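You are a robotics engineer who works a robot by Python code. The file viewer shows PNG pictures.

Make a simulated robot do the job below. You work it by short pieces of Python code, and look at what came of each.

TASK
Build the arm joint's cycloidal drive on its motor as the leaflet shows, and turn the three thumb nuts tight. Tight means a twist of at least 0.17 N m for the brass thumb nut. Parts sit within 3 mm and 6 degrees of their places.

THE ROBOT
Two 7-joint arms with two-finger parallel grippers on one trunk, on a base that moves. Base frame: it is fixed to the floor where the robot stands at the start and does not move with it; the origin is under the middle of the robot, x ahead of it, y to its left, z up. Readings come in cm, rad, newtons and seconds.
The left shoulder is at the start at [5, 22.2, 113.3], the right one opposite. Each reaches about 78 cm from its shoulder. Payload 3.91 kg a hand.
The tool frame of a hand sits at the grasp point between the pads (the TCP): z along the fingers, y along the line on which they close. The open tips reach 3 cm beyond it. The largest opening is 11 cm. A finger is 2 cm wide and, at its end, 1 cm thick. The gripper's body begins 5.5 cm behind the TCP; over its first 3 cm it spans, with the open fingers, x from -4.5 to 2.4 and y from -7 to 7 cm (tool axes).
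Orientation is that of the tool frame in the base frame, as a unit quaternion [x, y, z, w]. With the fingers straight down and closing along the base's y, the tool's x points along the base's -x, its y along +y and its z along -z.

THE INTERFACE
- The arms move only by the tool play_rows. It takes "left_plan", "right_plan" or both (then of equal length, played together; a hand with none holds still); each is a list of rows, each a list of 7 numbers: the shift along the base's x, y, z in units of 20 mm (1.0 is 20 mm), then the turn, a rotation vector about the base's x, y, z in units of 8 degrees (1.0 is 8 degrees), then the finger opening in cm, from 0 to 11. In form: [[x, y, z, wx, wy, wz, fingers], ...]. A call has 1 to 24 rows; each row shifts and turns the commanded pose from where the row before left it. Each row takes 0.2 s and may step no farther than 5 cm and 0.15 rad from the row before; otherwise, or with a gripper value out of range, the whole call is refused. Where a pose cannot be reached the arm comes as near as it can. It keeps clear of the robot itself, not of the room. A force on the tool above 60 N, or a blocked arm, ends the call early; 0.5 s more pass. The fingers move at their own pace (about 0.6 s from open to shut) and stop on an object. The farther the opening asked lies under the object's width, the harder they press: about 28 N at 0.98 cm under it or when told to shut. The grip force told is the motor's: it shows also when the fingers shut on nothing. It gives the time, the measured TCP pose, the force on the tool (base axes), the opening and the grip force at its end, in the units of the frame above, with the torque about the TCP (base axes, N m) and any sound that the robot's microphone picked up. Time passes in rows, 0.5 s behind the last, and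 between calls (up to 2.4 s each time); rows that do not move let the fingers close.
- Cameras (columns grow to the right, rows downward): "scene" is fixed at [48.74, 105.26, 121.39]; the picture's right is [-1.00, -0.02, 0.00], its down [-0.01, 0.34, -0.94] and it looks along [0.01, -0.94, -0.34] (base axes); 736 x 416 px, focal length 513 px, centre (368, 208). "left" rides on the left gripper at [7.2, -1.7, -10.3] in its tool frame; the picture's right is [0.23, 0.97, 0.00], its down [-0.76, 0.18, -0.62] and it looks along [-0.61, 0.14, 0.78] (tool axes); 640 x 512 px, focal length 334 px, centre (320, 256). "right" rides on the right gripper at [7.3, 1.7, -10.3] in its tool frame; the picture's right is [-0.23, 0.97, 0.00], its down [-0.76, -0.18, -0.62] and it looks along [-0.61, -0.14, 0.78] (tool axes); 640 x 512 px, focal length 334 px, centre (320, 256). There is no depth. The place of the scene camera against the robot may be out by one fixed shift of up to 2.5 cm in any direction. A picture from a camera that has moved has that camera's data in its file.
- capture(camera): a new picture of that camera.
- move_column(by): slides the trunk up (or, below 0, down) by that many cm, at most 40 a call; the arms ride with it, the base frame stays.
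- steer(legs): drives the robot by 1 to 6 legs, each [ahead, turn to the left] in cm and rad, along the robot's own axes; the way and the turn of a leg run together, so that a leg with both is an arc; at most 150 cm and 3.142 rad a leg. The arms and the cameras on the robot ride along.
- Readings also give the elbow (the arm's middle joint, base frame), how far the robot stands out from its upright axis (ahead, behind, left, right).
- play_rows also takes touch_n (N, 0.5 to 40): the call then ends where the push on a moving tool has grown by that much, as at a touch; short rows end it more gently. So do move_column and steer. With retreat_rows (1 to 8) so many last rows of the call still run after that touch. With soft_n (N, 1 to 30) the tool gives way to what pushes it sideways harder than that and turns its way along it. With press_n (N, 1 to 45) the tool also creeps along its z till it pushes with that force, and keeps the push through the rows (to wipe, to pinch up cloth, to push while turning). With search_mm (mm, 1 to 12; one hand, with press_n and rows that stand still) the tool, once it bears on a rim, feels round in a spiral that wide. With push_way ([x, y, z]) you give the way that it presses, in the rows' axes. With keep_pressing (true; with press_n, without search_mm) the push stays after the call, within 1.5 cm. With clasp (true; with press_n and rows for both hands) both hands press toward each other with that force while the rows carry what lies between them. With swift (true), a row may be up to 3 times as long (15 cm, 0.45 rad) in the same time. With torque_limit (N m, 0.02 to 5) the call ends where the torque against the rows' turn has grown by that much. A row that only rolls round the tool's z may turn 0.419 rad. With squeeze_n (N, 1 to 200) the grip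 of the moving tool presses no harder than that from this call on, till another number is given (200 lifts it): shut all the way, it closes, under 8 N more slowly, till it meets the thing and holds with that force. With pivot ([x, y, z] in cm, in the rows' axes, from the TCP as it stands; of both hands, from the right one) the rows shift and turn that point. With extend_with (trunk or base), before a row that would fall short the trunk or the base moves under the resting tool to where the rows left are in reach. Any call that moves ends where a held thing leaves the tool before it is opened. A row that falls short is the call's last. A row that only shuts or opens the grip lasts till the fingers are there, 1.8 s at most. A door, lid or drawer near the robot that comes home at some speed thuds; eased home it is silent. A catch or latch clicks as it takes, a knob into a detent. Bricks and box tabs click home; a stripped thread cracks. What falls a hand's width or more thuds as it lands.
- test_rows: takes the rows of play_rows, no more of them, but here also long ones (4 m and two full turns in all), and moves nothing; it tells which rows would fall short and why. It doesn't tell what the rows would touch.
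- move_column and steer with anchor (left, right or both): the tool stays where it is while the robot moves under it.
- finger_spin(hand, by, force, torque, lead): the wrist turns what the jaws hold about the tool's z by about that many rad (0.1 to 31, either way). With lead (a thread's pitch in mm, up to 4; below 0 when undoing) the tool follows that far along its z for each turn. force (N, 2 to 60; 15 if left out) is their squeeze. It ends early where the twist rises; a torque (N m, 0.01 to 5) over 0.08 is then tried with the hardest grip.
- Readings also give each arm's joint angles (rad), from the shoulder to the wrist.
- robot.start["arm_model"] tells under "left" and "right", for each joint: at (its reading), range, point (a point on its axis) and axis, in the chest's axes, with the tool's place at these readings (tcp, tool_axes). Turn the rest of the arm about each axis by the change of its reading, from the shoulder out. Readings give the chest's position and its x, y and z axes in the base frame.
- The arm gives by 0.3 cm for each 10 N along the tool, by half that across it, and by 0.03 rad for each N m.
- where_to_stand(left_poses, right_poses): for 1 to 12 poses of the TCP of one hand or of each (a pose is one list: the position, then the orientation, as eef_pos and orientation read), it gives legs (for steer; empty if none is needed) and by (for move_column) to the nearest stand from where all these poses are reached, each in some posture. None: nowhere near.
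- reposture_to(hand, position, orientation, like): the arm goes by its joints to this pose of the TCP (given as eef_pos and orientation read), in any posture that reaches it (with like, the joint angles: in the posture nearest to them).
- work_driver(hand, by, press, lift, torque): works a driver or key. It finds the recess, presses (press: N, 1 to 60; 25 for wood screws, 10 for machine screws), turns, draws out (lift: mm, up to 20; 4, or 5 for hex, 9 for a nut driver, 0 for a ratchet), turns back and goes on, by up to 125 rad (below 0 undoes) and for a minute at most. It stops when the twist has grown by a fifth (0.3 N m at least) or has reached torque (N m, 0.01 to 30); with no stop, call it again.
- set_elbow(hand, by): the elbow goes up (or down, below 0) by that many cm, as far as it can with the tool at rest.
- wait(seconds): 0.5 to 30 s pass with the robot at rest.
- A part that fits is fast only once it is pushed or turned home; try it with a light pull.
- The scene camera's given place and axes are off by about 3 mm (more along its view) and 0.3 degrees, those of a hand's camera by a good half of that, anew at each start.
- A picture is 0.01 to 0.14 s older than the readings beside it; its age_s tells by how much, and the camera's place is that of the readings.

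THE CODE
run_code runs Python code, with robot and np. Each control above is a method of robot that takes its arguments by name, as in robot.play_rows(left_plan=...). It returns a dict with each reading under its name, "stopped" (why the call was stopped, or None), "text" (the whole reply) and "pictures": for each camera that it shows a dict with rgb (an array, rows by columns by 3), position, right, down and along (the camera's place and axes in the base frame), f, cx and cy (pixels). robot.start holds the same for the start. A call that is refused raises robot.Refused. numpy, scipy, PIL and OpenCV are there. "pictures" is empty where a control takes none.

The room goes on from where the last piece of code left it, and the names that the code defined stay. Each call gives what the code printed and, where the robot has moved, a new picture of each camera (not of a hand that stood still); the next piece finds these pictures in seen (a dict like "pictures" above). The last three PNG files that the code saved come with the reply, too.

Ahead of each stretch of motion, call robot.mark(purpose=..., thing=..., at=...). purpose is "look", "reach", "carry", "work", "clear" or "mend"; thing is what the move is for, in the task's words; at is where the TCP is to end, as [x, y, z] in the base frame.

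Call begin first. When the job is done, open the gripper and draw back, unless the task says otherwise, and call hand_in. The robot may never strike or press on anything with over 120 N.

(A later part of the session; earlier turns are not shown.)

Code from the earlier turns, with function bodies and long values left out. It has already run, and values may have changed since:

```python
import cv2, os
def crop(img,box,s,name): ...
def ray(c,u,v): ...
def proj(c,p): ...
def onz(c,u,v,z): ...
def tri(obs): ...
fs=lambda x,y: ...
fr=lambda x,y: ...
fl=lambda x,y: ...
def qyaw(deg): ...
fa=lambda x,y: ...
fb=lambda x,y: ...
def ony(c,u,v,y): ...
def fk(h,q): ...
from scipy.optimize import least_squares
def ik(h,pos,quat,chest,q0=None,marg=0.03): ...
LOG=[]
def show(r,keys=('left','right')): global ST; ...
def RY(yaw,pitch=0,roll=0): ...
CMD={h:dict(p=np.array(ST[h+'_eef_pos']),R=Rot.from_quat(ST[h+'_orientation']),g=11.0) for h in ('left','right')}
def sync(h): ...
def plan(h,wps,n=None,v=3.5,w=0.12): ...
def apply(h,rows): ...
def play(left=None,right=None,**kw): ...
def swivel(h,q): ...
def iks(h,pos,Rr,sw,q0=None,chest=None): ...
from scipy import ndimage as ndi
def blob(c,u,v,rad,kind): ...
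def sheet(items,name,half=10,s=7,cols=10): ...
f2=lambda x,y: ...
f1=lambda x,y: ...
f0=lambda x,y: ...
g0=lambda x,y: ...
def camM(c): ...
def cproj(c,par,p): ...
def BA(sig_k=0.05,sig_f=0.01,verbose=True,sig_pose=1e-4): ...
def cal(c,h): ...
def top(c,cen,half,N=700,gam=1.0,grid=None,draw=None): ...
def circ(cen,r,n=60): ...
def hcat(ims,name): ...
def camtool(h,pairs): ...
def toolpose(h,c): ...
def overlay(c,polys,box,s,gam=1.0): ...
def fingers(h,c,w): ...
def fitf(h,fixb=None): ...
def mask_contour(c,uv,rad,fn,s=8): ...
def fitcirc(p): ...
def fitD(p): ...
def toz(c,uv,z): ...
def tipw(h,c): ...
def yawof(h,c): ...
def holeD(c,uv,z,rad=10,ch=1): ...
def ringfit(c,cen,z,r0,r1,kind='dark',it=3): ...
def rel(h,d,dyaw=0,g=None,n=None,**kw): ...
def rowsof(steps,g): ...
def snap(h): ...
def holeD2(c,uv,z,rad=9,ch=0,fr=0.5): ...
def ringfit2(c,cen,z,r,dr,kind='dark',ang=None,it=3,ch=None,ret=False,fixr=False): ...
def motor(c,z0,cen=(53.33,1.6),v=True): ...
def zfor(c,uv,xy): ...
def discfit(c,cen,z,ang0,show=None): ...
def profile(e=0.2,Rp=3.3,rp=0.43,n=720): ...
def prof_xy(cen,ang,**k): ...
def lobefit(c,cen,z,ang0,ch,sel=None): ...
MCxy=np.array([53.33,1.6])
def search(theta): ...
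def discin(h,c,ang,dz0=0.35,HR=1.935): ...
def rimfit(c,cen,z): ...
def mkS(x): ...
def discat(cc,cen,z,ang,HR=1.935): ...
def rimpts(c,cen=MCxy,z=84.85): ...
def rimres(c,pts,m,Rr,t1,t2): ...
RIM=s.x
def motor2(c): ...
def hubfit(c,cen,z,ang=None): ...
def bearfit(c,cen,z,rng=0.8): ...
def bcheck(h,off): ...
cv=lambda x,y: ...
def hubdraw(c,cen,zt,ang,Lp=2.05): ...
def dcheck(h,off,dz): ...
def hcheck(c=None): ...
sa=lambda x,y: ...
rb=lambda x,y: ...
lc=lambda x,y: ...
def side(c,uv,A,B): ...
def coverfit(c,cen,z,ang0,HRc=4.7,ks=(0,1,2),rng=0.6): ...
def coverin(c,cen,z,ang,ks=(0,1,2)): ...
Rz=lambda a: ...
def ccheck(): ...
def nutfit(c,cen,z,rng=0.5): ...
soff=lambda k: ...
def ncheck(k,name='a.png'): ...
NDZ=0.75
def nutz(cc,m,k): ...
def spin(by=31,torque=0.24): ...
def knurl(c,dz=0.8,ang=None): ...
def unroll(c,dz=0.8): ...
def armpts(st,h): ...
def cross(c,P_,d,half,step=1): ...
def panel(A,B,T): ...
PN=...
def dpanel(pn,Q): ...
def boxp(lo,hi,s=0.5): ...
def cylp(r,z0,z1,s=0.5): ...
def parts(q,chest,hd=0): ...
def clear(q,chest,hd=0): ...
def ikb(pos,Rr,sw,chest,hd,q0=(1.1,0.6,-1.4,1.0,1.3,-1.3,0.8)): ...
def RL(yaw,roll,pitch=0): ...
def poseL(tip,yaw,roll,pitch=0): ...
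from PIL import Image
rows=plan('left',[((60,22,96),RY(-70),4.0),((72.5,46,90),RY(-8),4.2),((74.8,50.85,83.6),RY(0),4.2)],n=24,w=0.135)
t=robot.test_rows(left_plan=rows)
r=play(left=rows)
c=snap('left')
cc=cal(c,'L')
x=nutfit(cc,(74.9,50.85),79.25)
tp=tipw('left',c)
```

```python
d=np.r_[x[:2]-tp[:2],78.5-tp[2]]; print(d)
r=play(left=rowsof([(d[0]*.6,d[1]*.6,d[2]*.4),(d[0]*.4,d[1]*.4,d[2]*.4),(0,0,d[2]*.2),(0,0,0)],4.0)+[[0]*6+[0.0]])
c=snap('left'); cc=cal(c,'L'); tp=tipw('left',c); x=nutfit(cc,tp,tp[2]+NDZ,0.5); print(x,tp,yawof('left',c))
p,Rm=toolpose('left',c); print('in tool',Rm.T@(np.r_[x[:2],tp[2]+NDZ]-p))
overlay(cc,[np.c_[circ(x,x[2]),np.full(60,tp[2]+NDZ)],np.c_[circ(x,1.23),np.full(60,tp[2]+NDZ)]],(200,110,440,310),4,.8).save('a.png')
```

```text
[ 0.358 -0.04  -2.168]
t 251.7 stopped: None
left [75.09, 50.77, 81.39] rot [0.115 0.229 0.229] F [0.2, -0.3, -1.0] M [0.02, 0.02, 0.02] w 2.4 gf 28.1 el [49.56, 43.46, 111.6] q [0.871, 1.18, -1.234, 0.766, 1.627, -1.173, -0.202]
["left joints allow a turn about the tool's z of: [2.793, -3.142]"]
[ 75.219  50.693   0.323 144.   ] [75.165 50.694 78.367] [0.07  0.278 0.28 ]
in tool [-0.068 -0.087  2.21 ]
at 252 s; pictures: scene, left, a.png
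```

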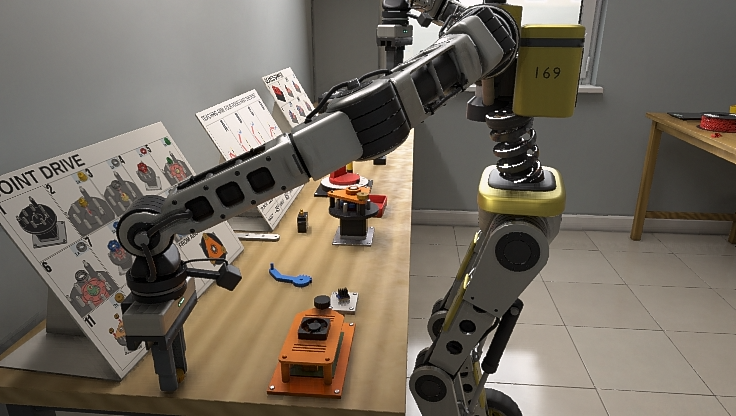

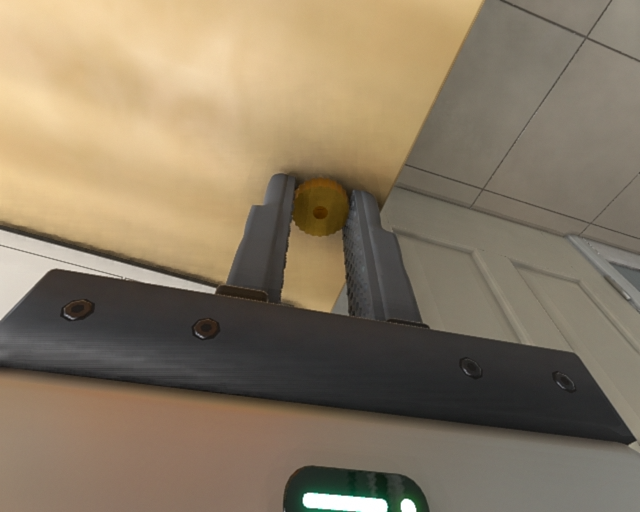

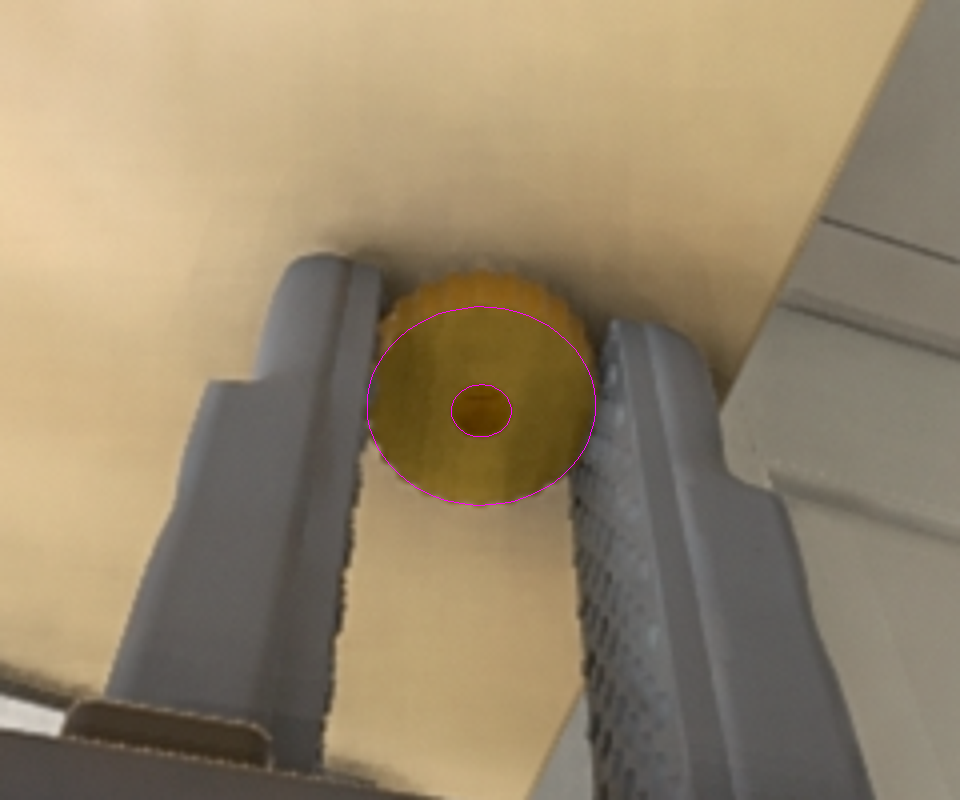

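```python
tgt=np.r_[np.array([53.36,1.55])+soff(1)-(RY(0).apply([-0.02,-0.09,2.2]))[:2],92.7]; print(tgt)
robot.mark(purpose='carry',thing='second brass thumb nut',at=[float(tgt[0]),float(tgt[1]),92.2])
CMD['left']['g']=0
rows=plan('left',[((74.3,50,85.5),RY(0),0),((67,36,93.5),None,0),((54,6,96),None,0),((tgt[0]+.1,tgt[1]+.4,94.6),None,0),(tgt,None,0)],n=22)
print(np.round([np.linalg.norm(x[:3])*2 for x in rows],1))
P=CMD['left']['p']+np.cumsum(np.array(rows)[:,:3]*2,0); print(np.round(P[-8:],1))
r=play(left=rows+[[0]*6+[0.]])
c,cc,m,need=ncheck(1)
```

```text
[50.705 -2.252 92.7  ]
[2.  2.8 2.7 3.2 3.5 3.5 3.3 3.  3.  3.1 3.1 3.1 3.2 3.2 3.2 3.2 3.1 3.1 3.6 3.5 2.1 1.4]
[[57.6 14.7 95.8]
 [56.4 11.8 95.9]
 [55.2  8.9 96. ]
 [54.   6.  96. ]
 [52.6  2.8 95.8]
 [51.3 -0.4 95.3]
 [50.8 -2.  94.1]
 [50.7 -2.3 92.7]]
t 256.5 stopped: None
left [50.66, -2.27, 92.67] rot [0.115 0.114 0.344] F [-0.2, 0.0, 0.7] M [0.0, 0.0, -0.03] w 2.4 gf 27.8 el [59.68, 24.86, 107.6] q [1.112, 0.463, -1.438, 2.21, 1.196, -1.745, 1.955]
["left joints allow a turn about the tool's z of: [5.061, -1.047]"]
motor [53.268  1.36  85.082] nut [ 50.655  -2.487   0.308 144.   ] need [-0.021 -0.045] nut top above plate 5.362 yaw [-0.136  0.175  0.328]
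at 257 s; pictures: scene, left, a.png
```

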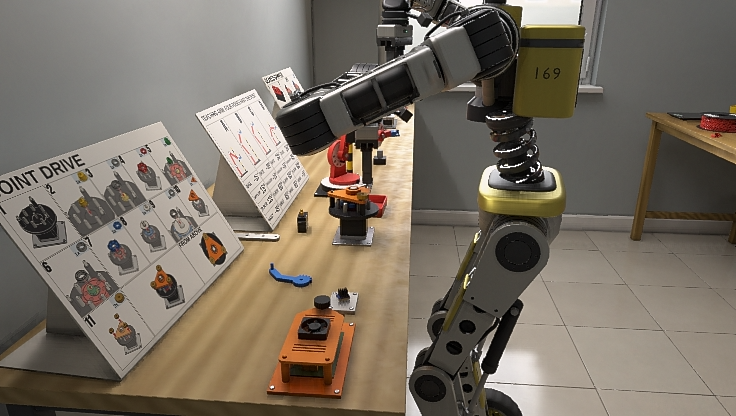

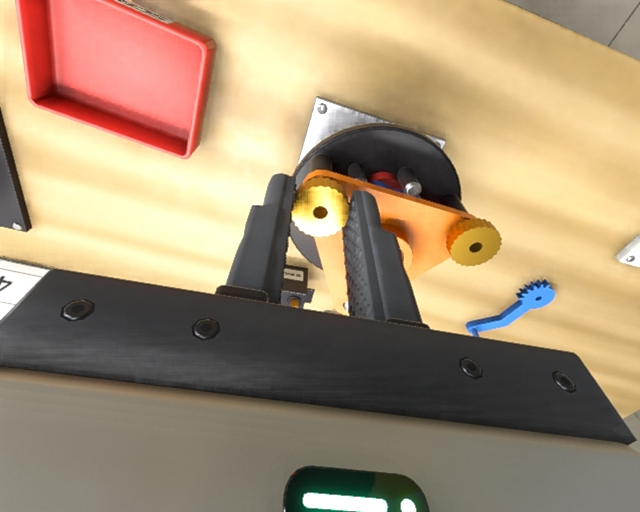

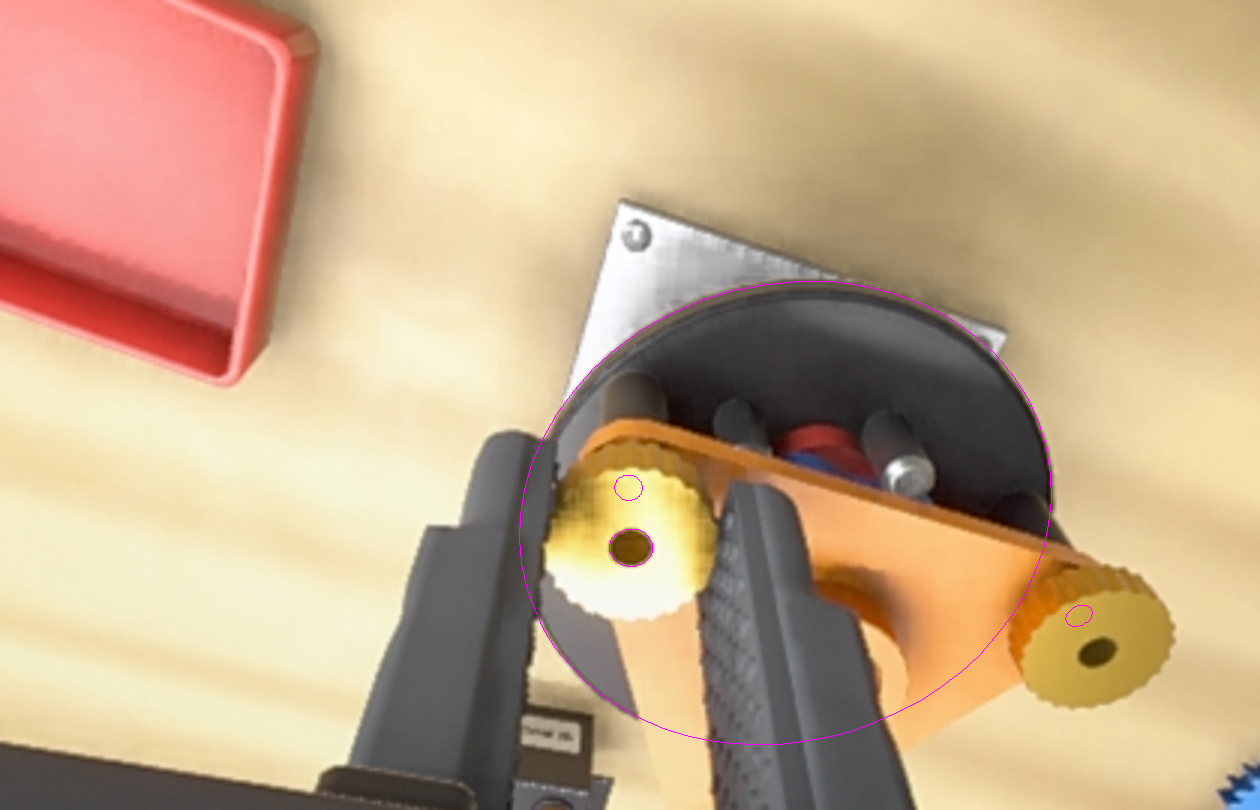

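```python
for i in range(2): c,cc,m,need=ncheck(1)
print('nut1 top',nutz(cc,m,0))
r=play(left=rowsof([(0,-0.02,-0.22),(0,0,-0.1),(0,0,0)],0))
for i in range(2): c,cc,m,need=ncheck(1)
```

```text
motor [53.269  1.372 85.068] nut [ 50.654  -2.488   0.308 144.   ] need [-0.019 -0.032] nut top above plate 5.376 yaw [-0.136  0.175  0.328]
motor [53.269  1.37  85.07 ] nut [ 50.654  -2.488   0.309 144.   ] need [-0.021 -0.034] nut top above plate 5.374 yaw [-0.136  0.175  0.328]
nut1 top (array([ 0.047, -0.038,  4.602]), array([ 51.324,   5.636,   0.307, 140.   ]))
t 257.2 stopped: None
left [50.68, -2.38, 92.22] rot [0.115 0.229 0.229] F [0.2, 0.1, 0.2] M [0.01, -0.01, -0.01] w 2.4 gf 27.8 el [59.55, 24.77, 107.49] q [1.108, 0.464, -1.442, 2.204, 1.189, -1.74, 1.946]
["left joints allow a turn about the tool's z of: [5.061, -1.222]"]
motor [53.422  1.463 85.143] nut [ 50.767  -2.507   0.31  144.   ] need [0.021 0.079] nut top above plate 5.125 yaw [-0.142  0.221  0.264]
motor [53.423  1.465 85.143] nut [ 50.767  -2.507   0.31  144.   ] need [0.021 0.08 ] nut top above plate 5.125 yaw [-0.142  0.221  0.264]
at 257 s; pictures: scene, a.png
```

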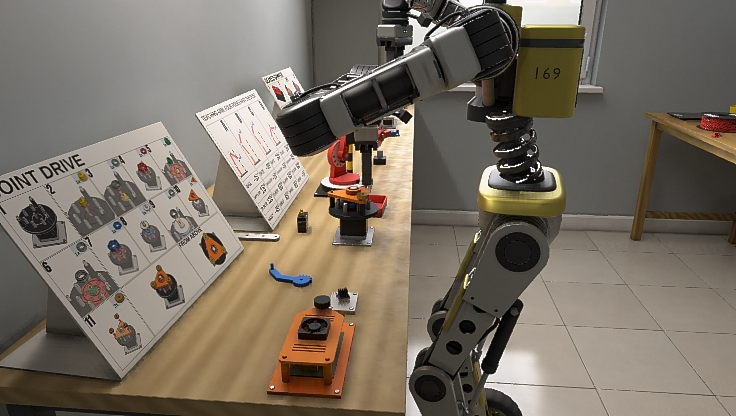

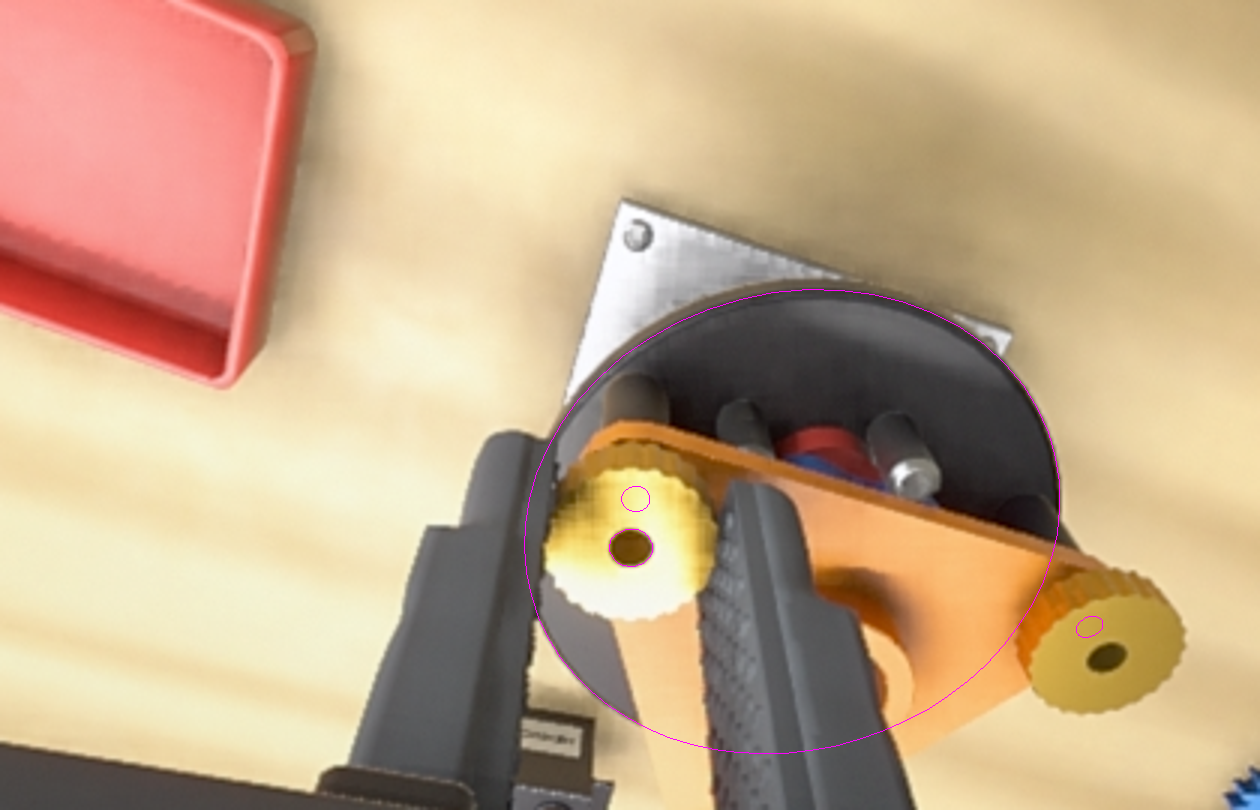

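```python
n1=nutfit(cc,(51.35,5.7),85.07+4.6,0.5); tp=tipw('left',c); print('nut1',n1,'tip',tp,'cam',cc['position'])
```

```text
nut1 [ 51.341   5.613   0.308 141.   ] tip [50.719 -2.507 89.518] cam [ 43.542  -4.202 102.729]
at 257 s; pictures: none, as the robot has not moved
```

```python
print(RIM,MCxy)
p=rimpts(cc); print(p.shape)
im=Image.fromarray(c['rgb']).crop((270,105,480,260)).resize((210*6,155*6),Image.BICUBIC)
from PIL import ImageDraw
d=ImageDraw.Draw(im)
print(p[:3])
```

```text
[5.468 0.247 0.374] [53.33  1.6 ]
(90, 3)
[[58.989  1.706 84.85 ]
 [58.846  2.177 84.85 ]
 [58.739  2.641 84.85 ]]
at 257 s; pictures: none, as the robot has not moved
```

```python
def rimouter(c,m0,z=84.8):
    g=c['rgb'][...,0].astype(np.float32); t=np.radians(np.arange(0,360,2.)); rr=np.linspace(5.1,5.95,120); out=[]
    Pw=np.stack([m0[0]+np.outer(np.cos(t),rr),m0[1]+np.outer(np.sin(t),rr),np.full((len(t),len(rr)),z)],-1); uv=proj(c,Pw).astype(np.float32)
    w=cv2.remap(g,uv[...,0],uv[...,1],cv2.INTER_CUBIC); w=ndi.gaussian_filter1d(w,1.5,axis=1); gr=np.gradient(w,axis=1)
    for i in range(len(t)):
        if w[i,-12:].min()<165 or w[i,:10].max()>125: continue
        gi=gr[i]; pk=[j for j in range(3,len(rr)-3) if gi[j]>=gi[j-1] and gi[j]>gi[j+1] and gi[j]>0.45*gi.max()]
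        if pk: out.append(Pw[i,pk[-1]])
    return np.array(out)
def motor3(c,m0=(53.33,1.5)):
    p=rimouter(c,m0); s=least_squares(lambda m:rimres(c,p,m,*RIM),[*m0,85.05],loss='cauchy',f_scale=.015); return s.x,p,s.fun
m,p,f=motor3(cc); print(m,len(p),(abs(f)<.025).sum())
x=nutfit(cc,tp,tp[2]+NDZ,0.4); print('need',m[:2]+soff(1)-x[:2],tp[2]+NDZ-m[2],'nut1',nutz(cc,m,0))
im=overlay(cc,[np.c_[circ(m,5.468),np.full(60,m[2]-.3)]],(270,105,480,290),6,.8); d=ImageDraw.Draw(im)
for u,v in proj(cc,p): d.ellipse([(u+.5-270)*6-2,(v+.5-105)*6-2,(u+.5-270)*6+2,(v+.5-105)*6+2],outline='cyan')
im.save('a.png')
```

```text
[53.31   1.362 85.169] 49 25
need [-0.092 -0.022] 5.0989370952684965 nut1 (array([ 0.04 , -0.032,  4.574]), array([ 51.341,   5.614,   0.307, 140.   ]))
at 257 s; pictures: a.png
```

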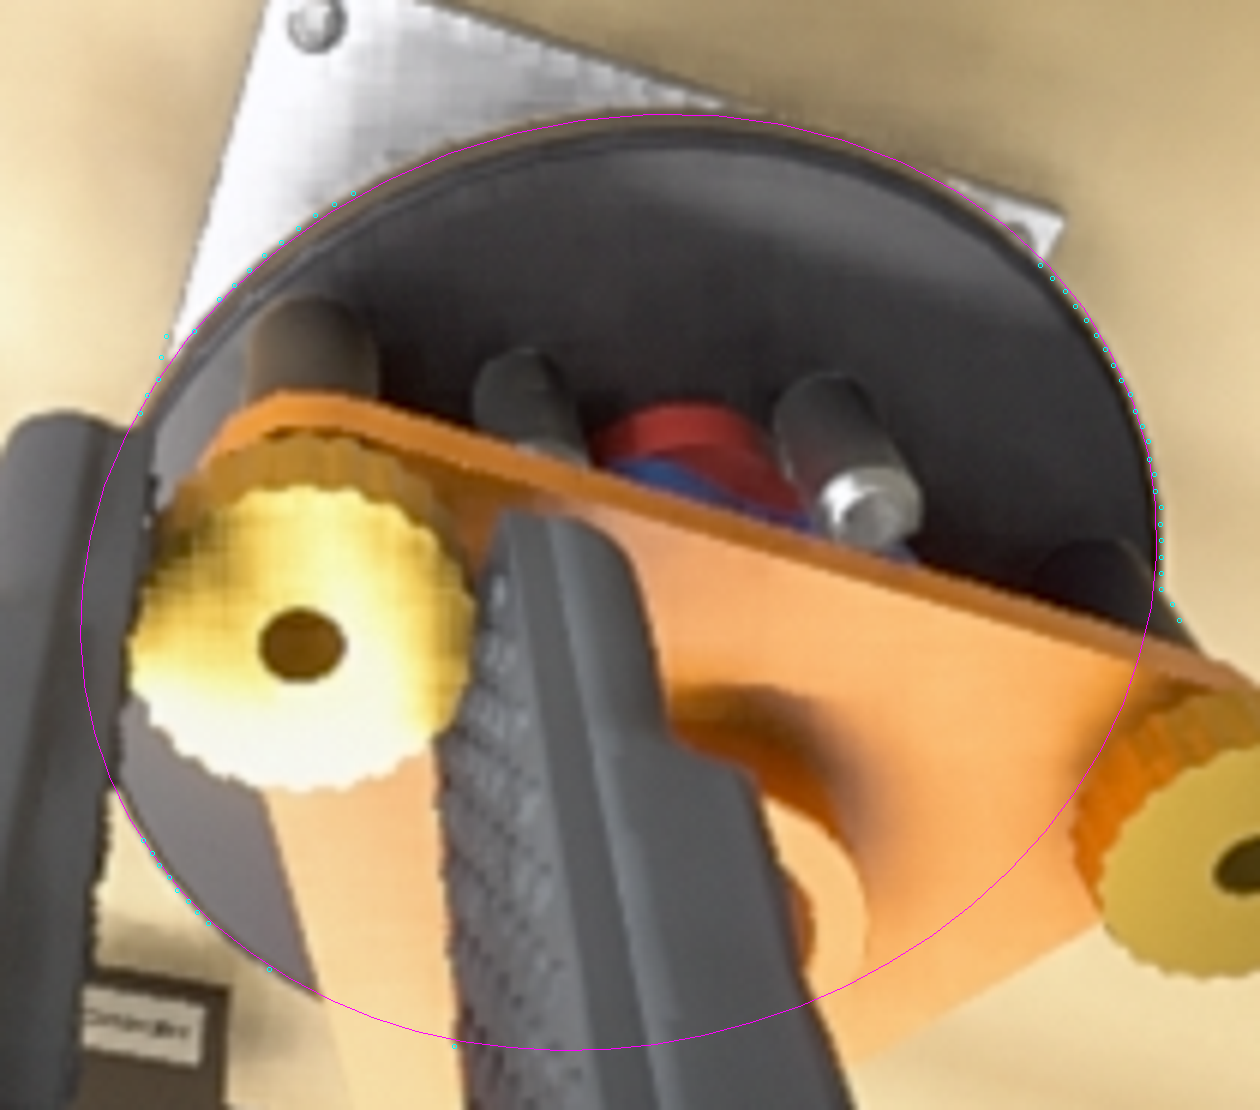

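```python
def ncheck(k,name='a.png'):
    c=snap('left'); cc=cal(c,'L'); m,p,f=motor3(cc); tp=tipw('left',c); x=nutfit(cc,tp,tp[2]+NDZ,0.4); need=m[:2]+soff(k)-x[:2]
    print('motor',m,len(p),'m2',motor2(cc),'nut',x,'need',need,'nut top above plate',round(tp[2]+NDZ-m[2],3),'yaw',yawof('left',c))
    overlay(cc,[np.c_[circ(m,5.468),np.full(60,m[2]-.3)],np.c_[circ(x,x[2]),np.full(60,tp[2]+NDZ)]]+[np.c_[circ(m[:2]+soff(j),.22),np.full(60,m[2]+3.58)] for j in range(3)],(110,30,530,300),3,.8).save(name)
    return c,cc,m,need
r=play(left=rowsof([(-0.05,-0.02,0),(0,0,0),(0,0,0),(0,0,0),(0,0,0)],0),press_n=4)
c,cc,m,need=ncheck(1); print(nutz(cc,m,1),nutz(cc,m,0))
```

```text
t 258.4 stopped: None
left [50.57, -2.31, 91.82] rot [0.115 0.114 0.229] F [0.2, 0.6, 5.5] M [0.03, -0.01, 0.02] w 2.4 gf 28.0 el [59.2, 24.68, 106.92] q [1.098, 0.464, -1.45, 2.203, 1.173, -1.733, 1.946]
["left joints allow a turn about the tool's z of: [5.061, -1.222]"]
motor [53.236  1.416 85.13 ] 45 m2 [53.211  1.373 85.137] nut [ 50.603  -2.454   0.308 144.   ] need [-0.003 -0.023] nut top above plate 4.662 yaw [-0.137  0.19   0.282]
(array([-0.005,  0.021,  4.675]), array([ 50.697,  -2.432,   0.313, 144.   ])) (array([ 0.046, -0.037,  4.569]), array([ 51.272,   5.66 ,   0.308, 143.   ]))
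at 258 s; pictures: scene, left, a.png
```

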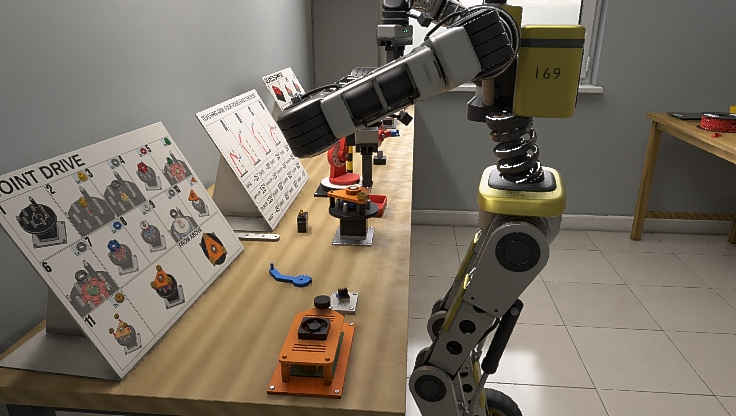

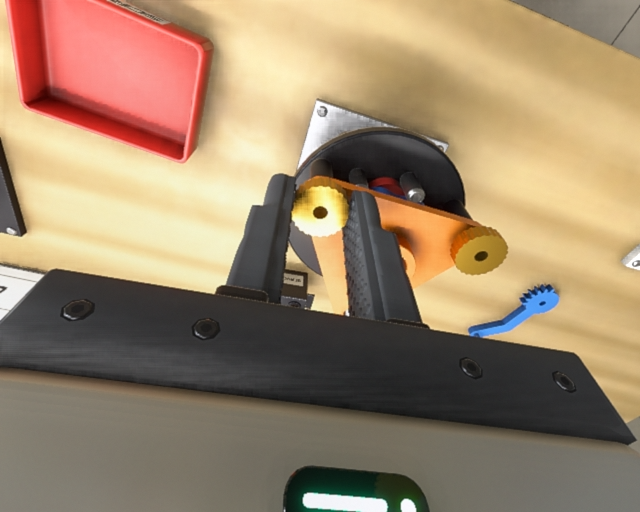

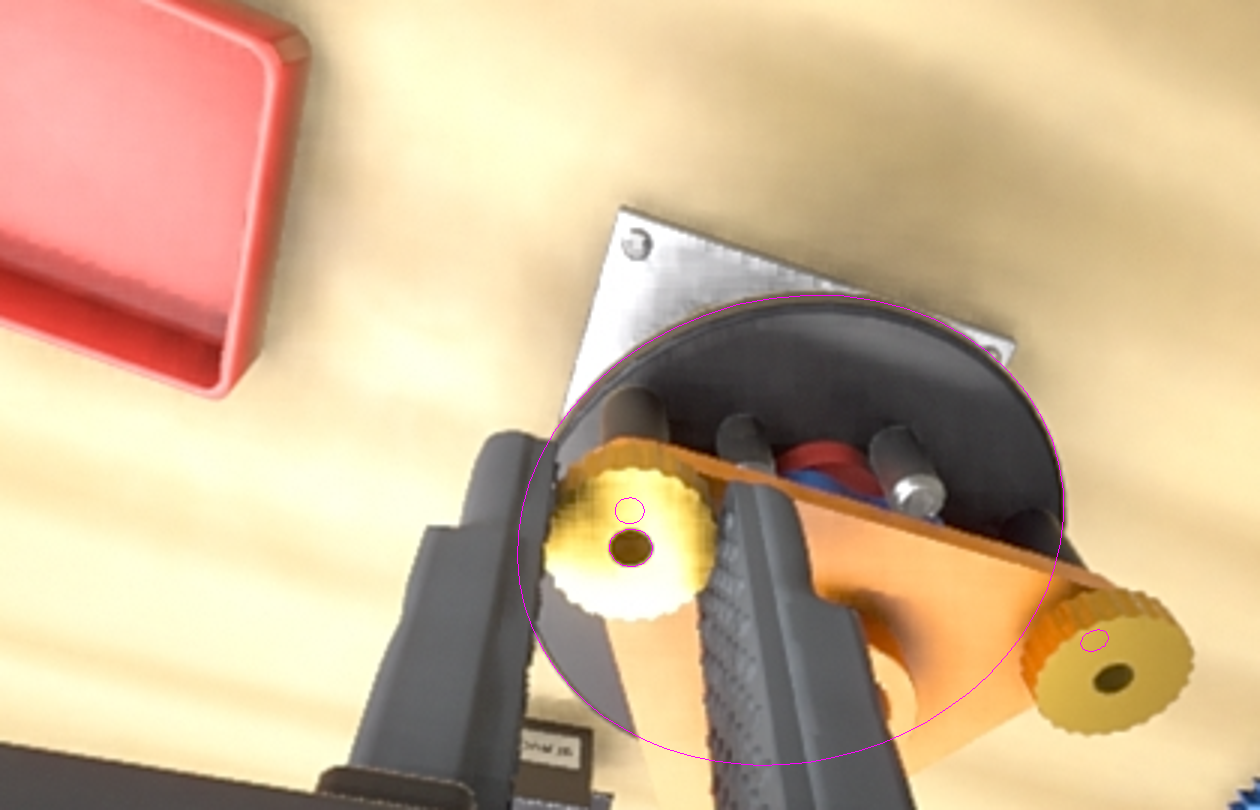

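```python
robot.mark(purpose='work',thing='second brass thumb nut',at=[50.6,-2.3,91.5])
r=play(left=[[0,0,0,0,0,-a/8,0] for a in [12,20,22,22,22,22,22,20,12,6]],press_n=3,torque_limit=0.15)
c,cc,m,need=ncheck(1); print(nutz(cc,m,1),nutz(cc,m,0))
```

```text
t 261.0 stopped: None
left [50.75, -2.13, 91.96] rot [  -0.114    0.115 -179.886] F [2.2, 3.1, 0.8] M [-0.02, -0.03, 0.06] w 2.4 gf 28.0 el [61.4, 24.09, 113.92] q [1.386, 0.463, -1.723, 2.204, 1.295, -1.487, -1.11]
["left joints allow a turn about the tool's z of: [1.92, -4.363]"]
motor [53.548  1.725 85.08 ] 63 m2 [53.552  1.726 85.072] nut [ 50.74   -2.171   0.319 139.   ] need [0.172 0.005] nut top above plate 4.601 yaw [  -0.216    0.184 -179.841]
(array([-0.008,  0.034,  4.882]), array([ 50.683,  -2.184,   0.32 , 139.   ])) (array([-0.002, -0.002,  4.458]), array([ 51.515,   5.93 ,   0.314, 135.   ]))
at 261 s; pictures: scene, left, a.png
```

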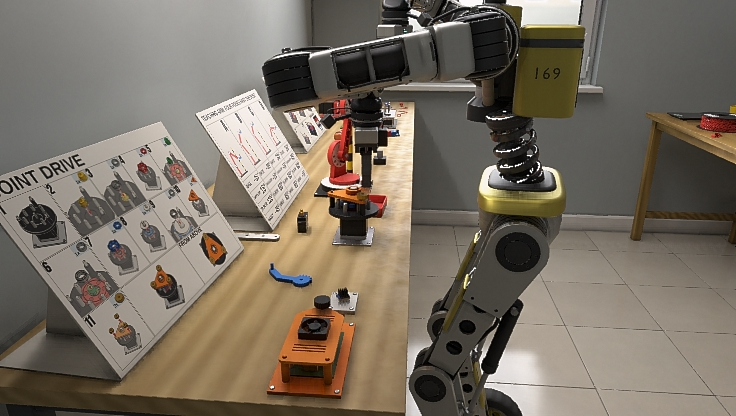

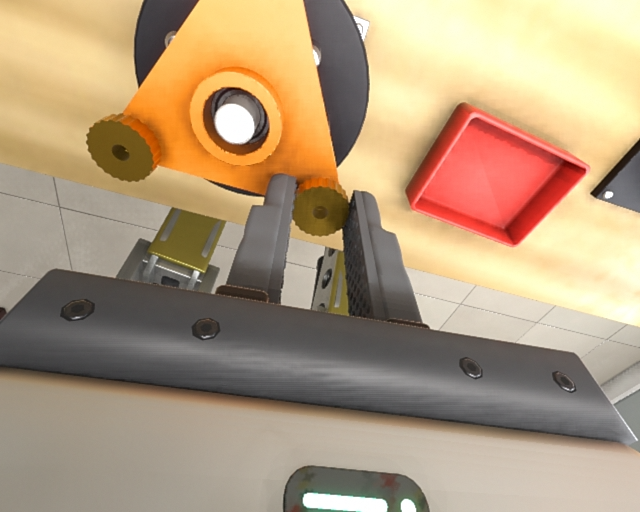

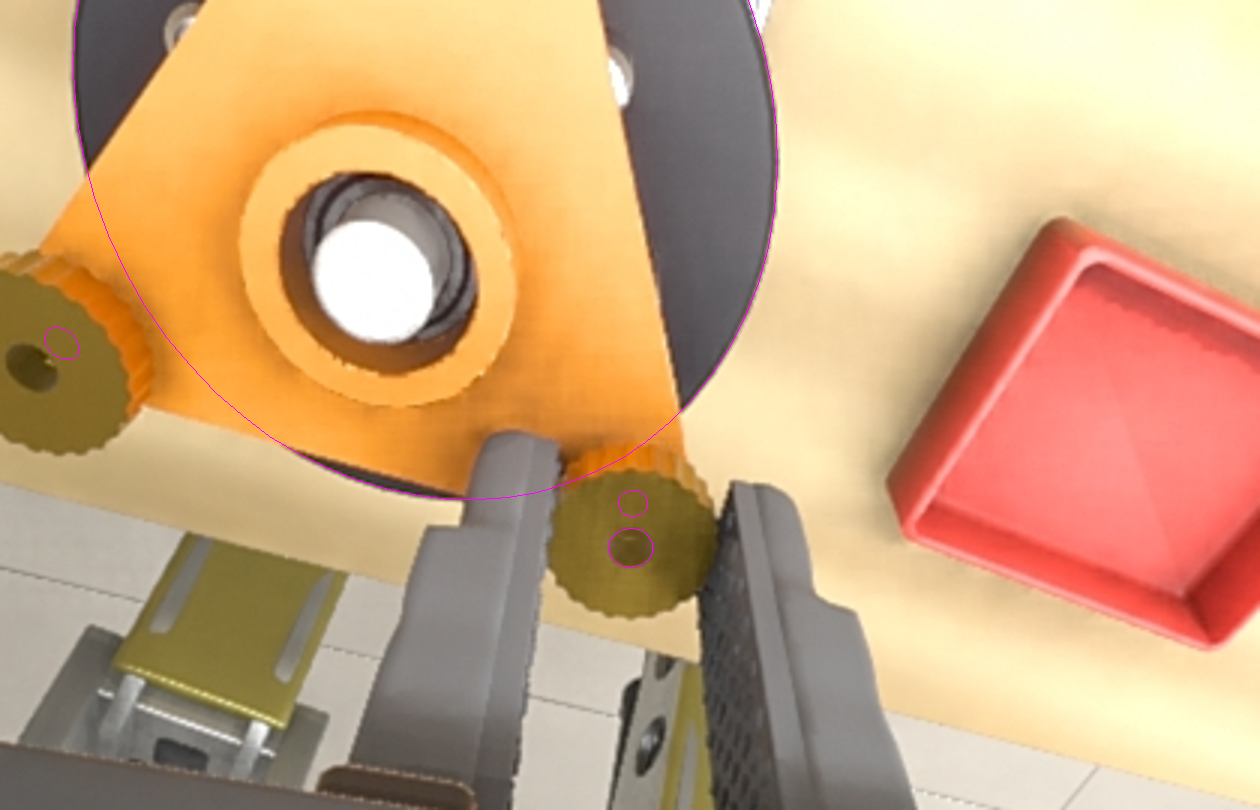

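```python
r=spin(31)
c=snap('left'); cc=cal(c,'L'); m,p,f=motor3(cc); print(m,len(p),motor2(cc),nutz(cc,m,1),nutz(cc,m,0))
```

```text
t 315.7 stopped: the arm has no room for the strokes
left [50.8, -2.95, 91.79] rot [ 0.245  1.377 90.165] F [-1.2, 0.4, -0.2] M [0.03, -0.01, 0.01] w 2.43 gf 12.8 el [61.39, 24.29, 114.09] q [1.389, 0.461, -1.723, 2.194, 1.295, -1.454, -2.688]
['fingers rolled: 8.535', 'strokes: 7', 'stopped: the arm has no room for the strokes']
[53.594  1.349 85.038] 58 [53.666  1.558 84.96 ] (array([0.112, 0.025, 5.01 ]), array([ 51.001,  -2.207,   0.315, 137.   ])) (array([0.408, 0.021, 4.942]), array([51.92 ,  6.16 ,  0.325, 78.   ]))
at 316 s; pictures: scene, left
```

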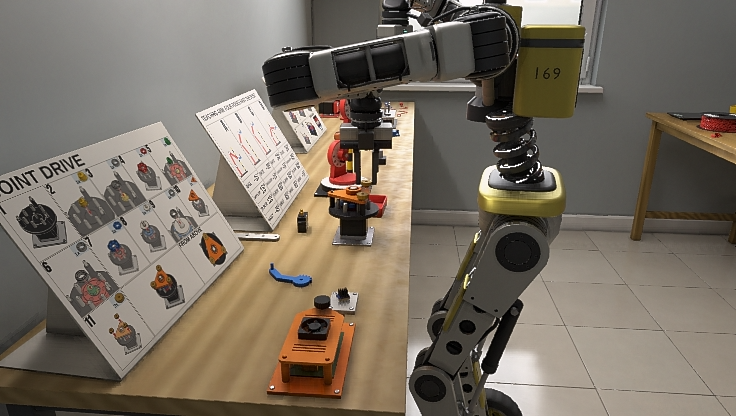

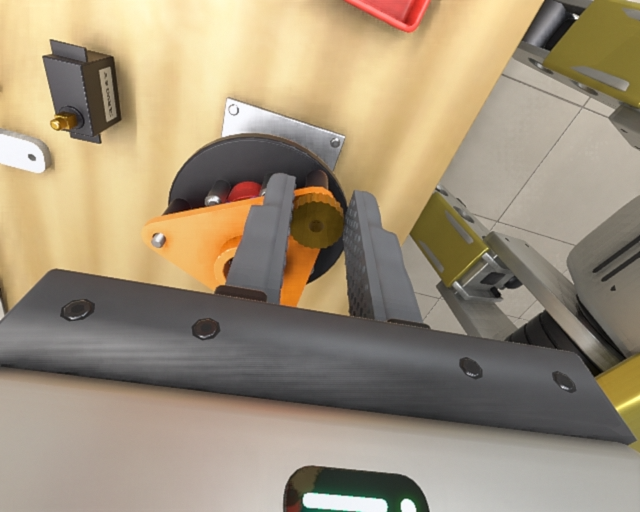

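```python
print(r['text'])
for L in LOG:
    if 'fingers rolled' in L: print(L['clock'],L['stopped'],L['fingers rolled'],L.get('strokes'),L['left_eef_pos'],L['left_joint angles'])
i0=[i for i,L in enumerate(LOG) if 'fingers rolled' in L][0]
for L in LOG[i0-2:i0]: print('before',L['clock'],L['left_eef_pos'],L['left_joint angles'],L['left_force'])
overlay(cc,[np.c_[circ(m,5.468),np.full(60,m[2]-.3)]],(130,100,410,310),5,.7).save('a.png')
s=snap('scene'); Image.fromarray(s['rgb']).crop((300,90,440,250)).resize((980,1120),Image.BICUBIC).save('b.png')
Image.fromarray(snap('right')['rgb']).save('c.png')
```

```text
clock: 315.7
left_eef_pos: [50.8, -2.95, 91.79]
left_orientation: [0.708, -0.706, 0.007, 0.01]
left_force: [-1.2, 0.4, -0.2]
left_moment: [0.03, -0.01, 0.01]
left_gripper_width: 2.43
left_finger_force: 12.8
left_joint angles: [1.389, 0.461, -1.723, 2.194, 1.295, -1.454, -2.688]
left_elbow: [61.39, 24.29, 114.09]
right_eef_pos: [44.2, -24.79, 111.76]
right_orientation: [0.22, 0.975, 0.0, 0.001]
right_force: [0.7, -0.3, 0.1]
right_moment: [-0.01, 0.01, 0.0]
right_gripper_width: 3.07
right_finger_force: 0.0
right_joint angles: [1.96, 0.988, -1.489, 2.361, -1.129, 1.698, -1.552]
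right_elbow: [30.82, -49.94, 126.15]
trunk travel left (down, up): [-43.5, 4.8]
robot x, y, heading: [21.97, 0.15, -0.261]
stands out: [38.1, 29.3, 39.5, 52.0]
chest position: [21.91, -0.1, 119.19]
chest axes: [[0.9655, -0.2605, 0.0001], [0.2605, 0.9655, 0.0], [-0.0001, 0.0, 1.0]]
fingers rolled: 8.535
strokes: 7
stopped: the arm has no room for the strokes
202.6 None 20.071 7 [51.37, 5.75, 91.77] [1.311, 0.492, -1.642, 2.175, 1.278, -1.545, -2.681]
235.0 it turns too hard, or the strokes slip, at about 0.21 N m 3.194 4 [51.43, 5.91, 91.65] [0.977, 0.476, -1.323, 2.182, 1.11, -1.815, 0.082]
315.7 the arm has no room for the strokes 8.535 7 [50.8, -2.95, 91.79] [1.389, 0.461, -1.723, 2.194, 1.295, -1.454, -2.688]
before 135.7 [51.38, 5.9, 92.21] [1.121, 0.489, -1.449, 2.185, 1.185, -1.719, 1.641] [1.4, 1.0, 3.8]
before 138.3 [51.39, 5.92, 92.16] [1.388, 0.496, -1.707, 2.185, 1.312, -1.478, -1.435] [2.7, -0.4, 3.0]
at 316 s; pictures: a.png, b.png, c.png
```

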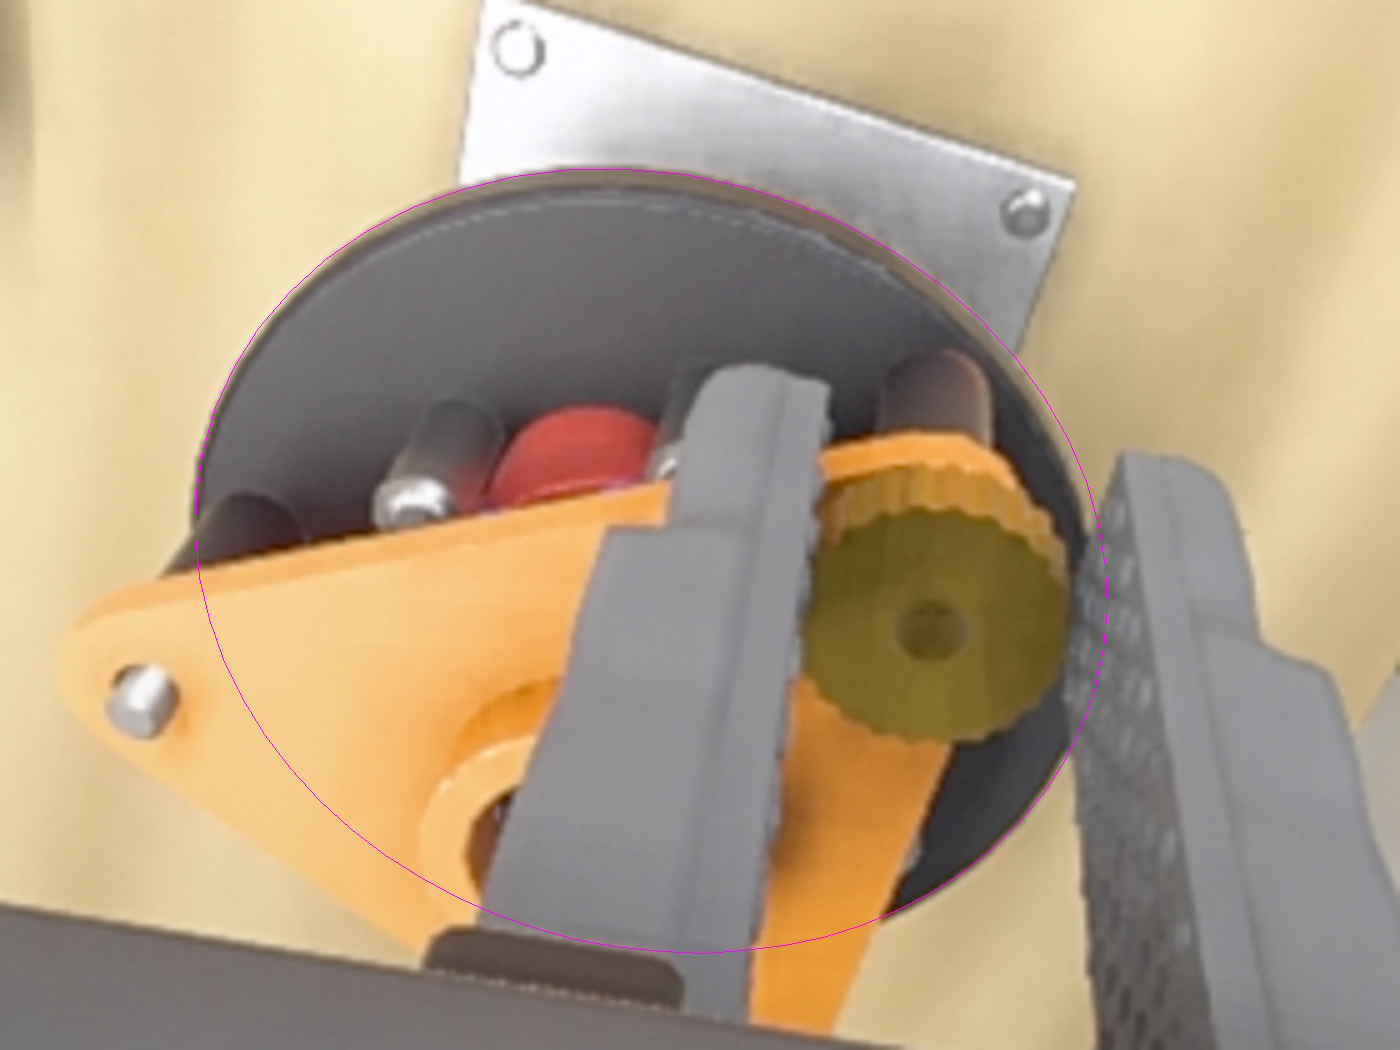

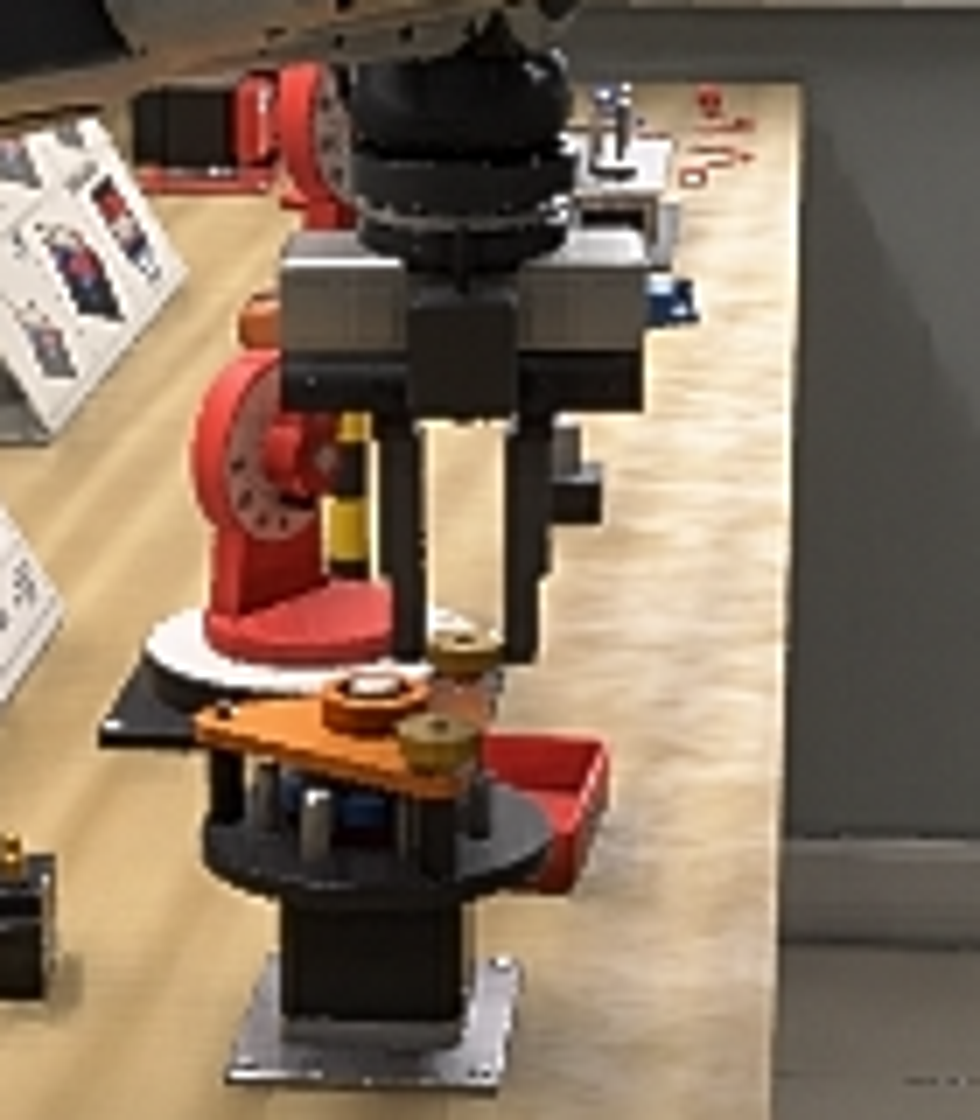

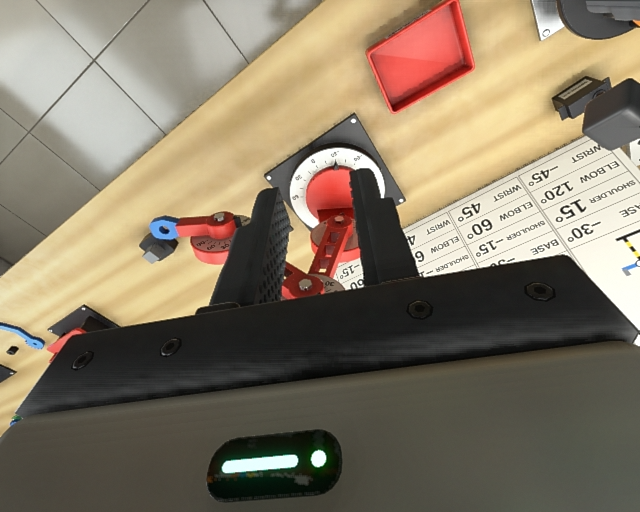

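```python
c=snap('left'); cc=cal(c,'L')
p=rimouter(cc,(53.55,1.45)); 
stud=np.array([130+ (141+.0)/5-.5,100+705/5-.5])
def ff(m): return np.r_[rimres(cc,p,m,*RIM),3*(onz(cc,stud,m[2]+3.58)[:2]-m[:2]-soff(2))]
s=least_squares(ff,[53.55,1.45,85.05],loss='cauchy',f_scale=.02); m=s.x; print(m,s.fun[-2:],(abs(s.fun)<.025).sum(),len(p))
print(nutz(cc,m,1)); tp=tipw('left',c); print('tip',tp,'stud',m[:2]+soff(1),yawof('left',c))
im=overlay(cc,[np.c_[circ(m,5.468),np.full(60,m[2]-.3)]]+[np.c_[circ(m[:2]+soff(j),.22),np.full(60,m[2]+3.58)] for j in range(3)]+[np.c_[circ(m[:2]+soff(1),1.23),np.full(60,m[2]+4.6)]],(130,100,410,310),5,.7); d=ImageDraw.Draw(im)
for u,v in proj(cc,p): d.ellipse([(u+.5-130)*5-2,(v+.5-100)*5-2,(u+.5-130)*5+2,(v+.5-100)*5+2],outline='cyan')
im.save('a.png')
for n in (8,12):
    t=robot.test_rows(left_plan=[[0,0,0,0,0,22/8,3.2]]*n); print(t['text'])
```

```text
Traceback (most recent call last):
  File "code109", line 5, in <module>
    s=least_squares(ff,[53.55,1.45,85.05],loss='cauchy',f_scale=.02); m=s.x; print(m,s.fun[-2:],(abs(s.fun)<.025).sum(),len(p))
  File "code109", line 4, in ff
    def ff(m): return np.r_[rimres(cc,p,m,*RIM),3*(onz(cc,stud,m[2]+3.58)[:2]-m[:2]-soff(2))]
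                                                   ~~~^^^^^^^^^^^^^^^^^^^
TypeError: onz() missing 1 required positional argument: 'z'
at 316 s; pictures: none, as the robot has not moved
```

```python
def ff(m): return np.r_[rimres(cc,p,m,*RIM),3*(onz(cc,stud[0],stud[1],m[2]+3.58)[:2]-m[:2]-soff(2))]
s=least_squares(ff,[53.55,1.45,85.05],loss='cauchy',f_scale=.02); m=s.x; print(m,s.fun[-2:],(abs(s.fun)<.025).sum(),len(p))
print(nutz(cc,m,1)); tp=tipw('left',c); print('tip',tp,'stud',m[:2]+soff(1),yawof('left',c))
im=overlay(cc,[np.c_[circ(m,5.468),np.full(60,m[2]-.3)]]+[np.c_[circ(m[:2]+soff(j),.22),np.full(60,m[2]+3.58)] for j in range(3)]+[np.c_[circ(m[:2]+soff(1),1.23),np.full(60,m[2]+4.6)]],(130,100,410,310),5,.7); d=ImageDraw.Draw(im)
for u,v in proj(cc,p): d.ellipse([(u+.5-130)*5-2,(v+.5-100)*5-2,(u+.5-130)*5+2,(v+.5-100)*5+2],outline='cyan')
im.save('a.png')
for n in (8,13):
    t=robot.test_rows(left_plan=[[0,0,0,0,0,22/8,3.2]]*n); print(t['text'])
```

```text
[53.602  1.36  85.025] [-0.116 -0.317] 41 70
(array([0.1  , 0.023, 5.007]), array([ 50.997,  -2.2  ,   0.316, 133.   ]))
tip [50.984 -3.021 88.846] stud [50.967 -2.532] [ 0.194  1.461 90.235]
every row is in reach
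every row is in reach
at 316 s; pictures: scene, a.png
```

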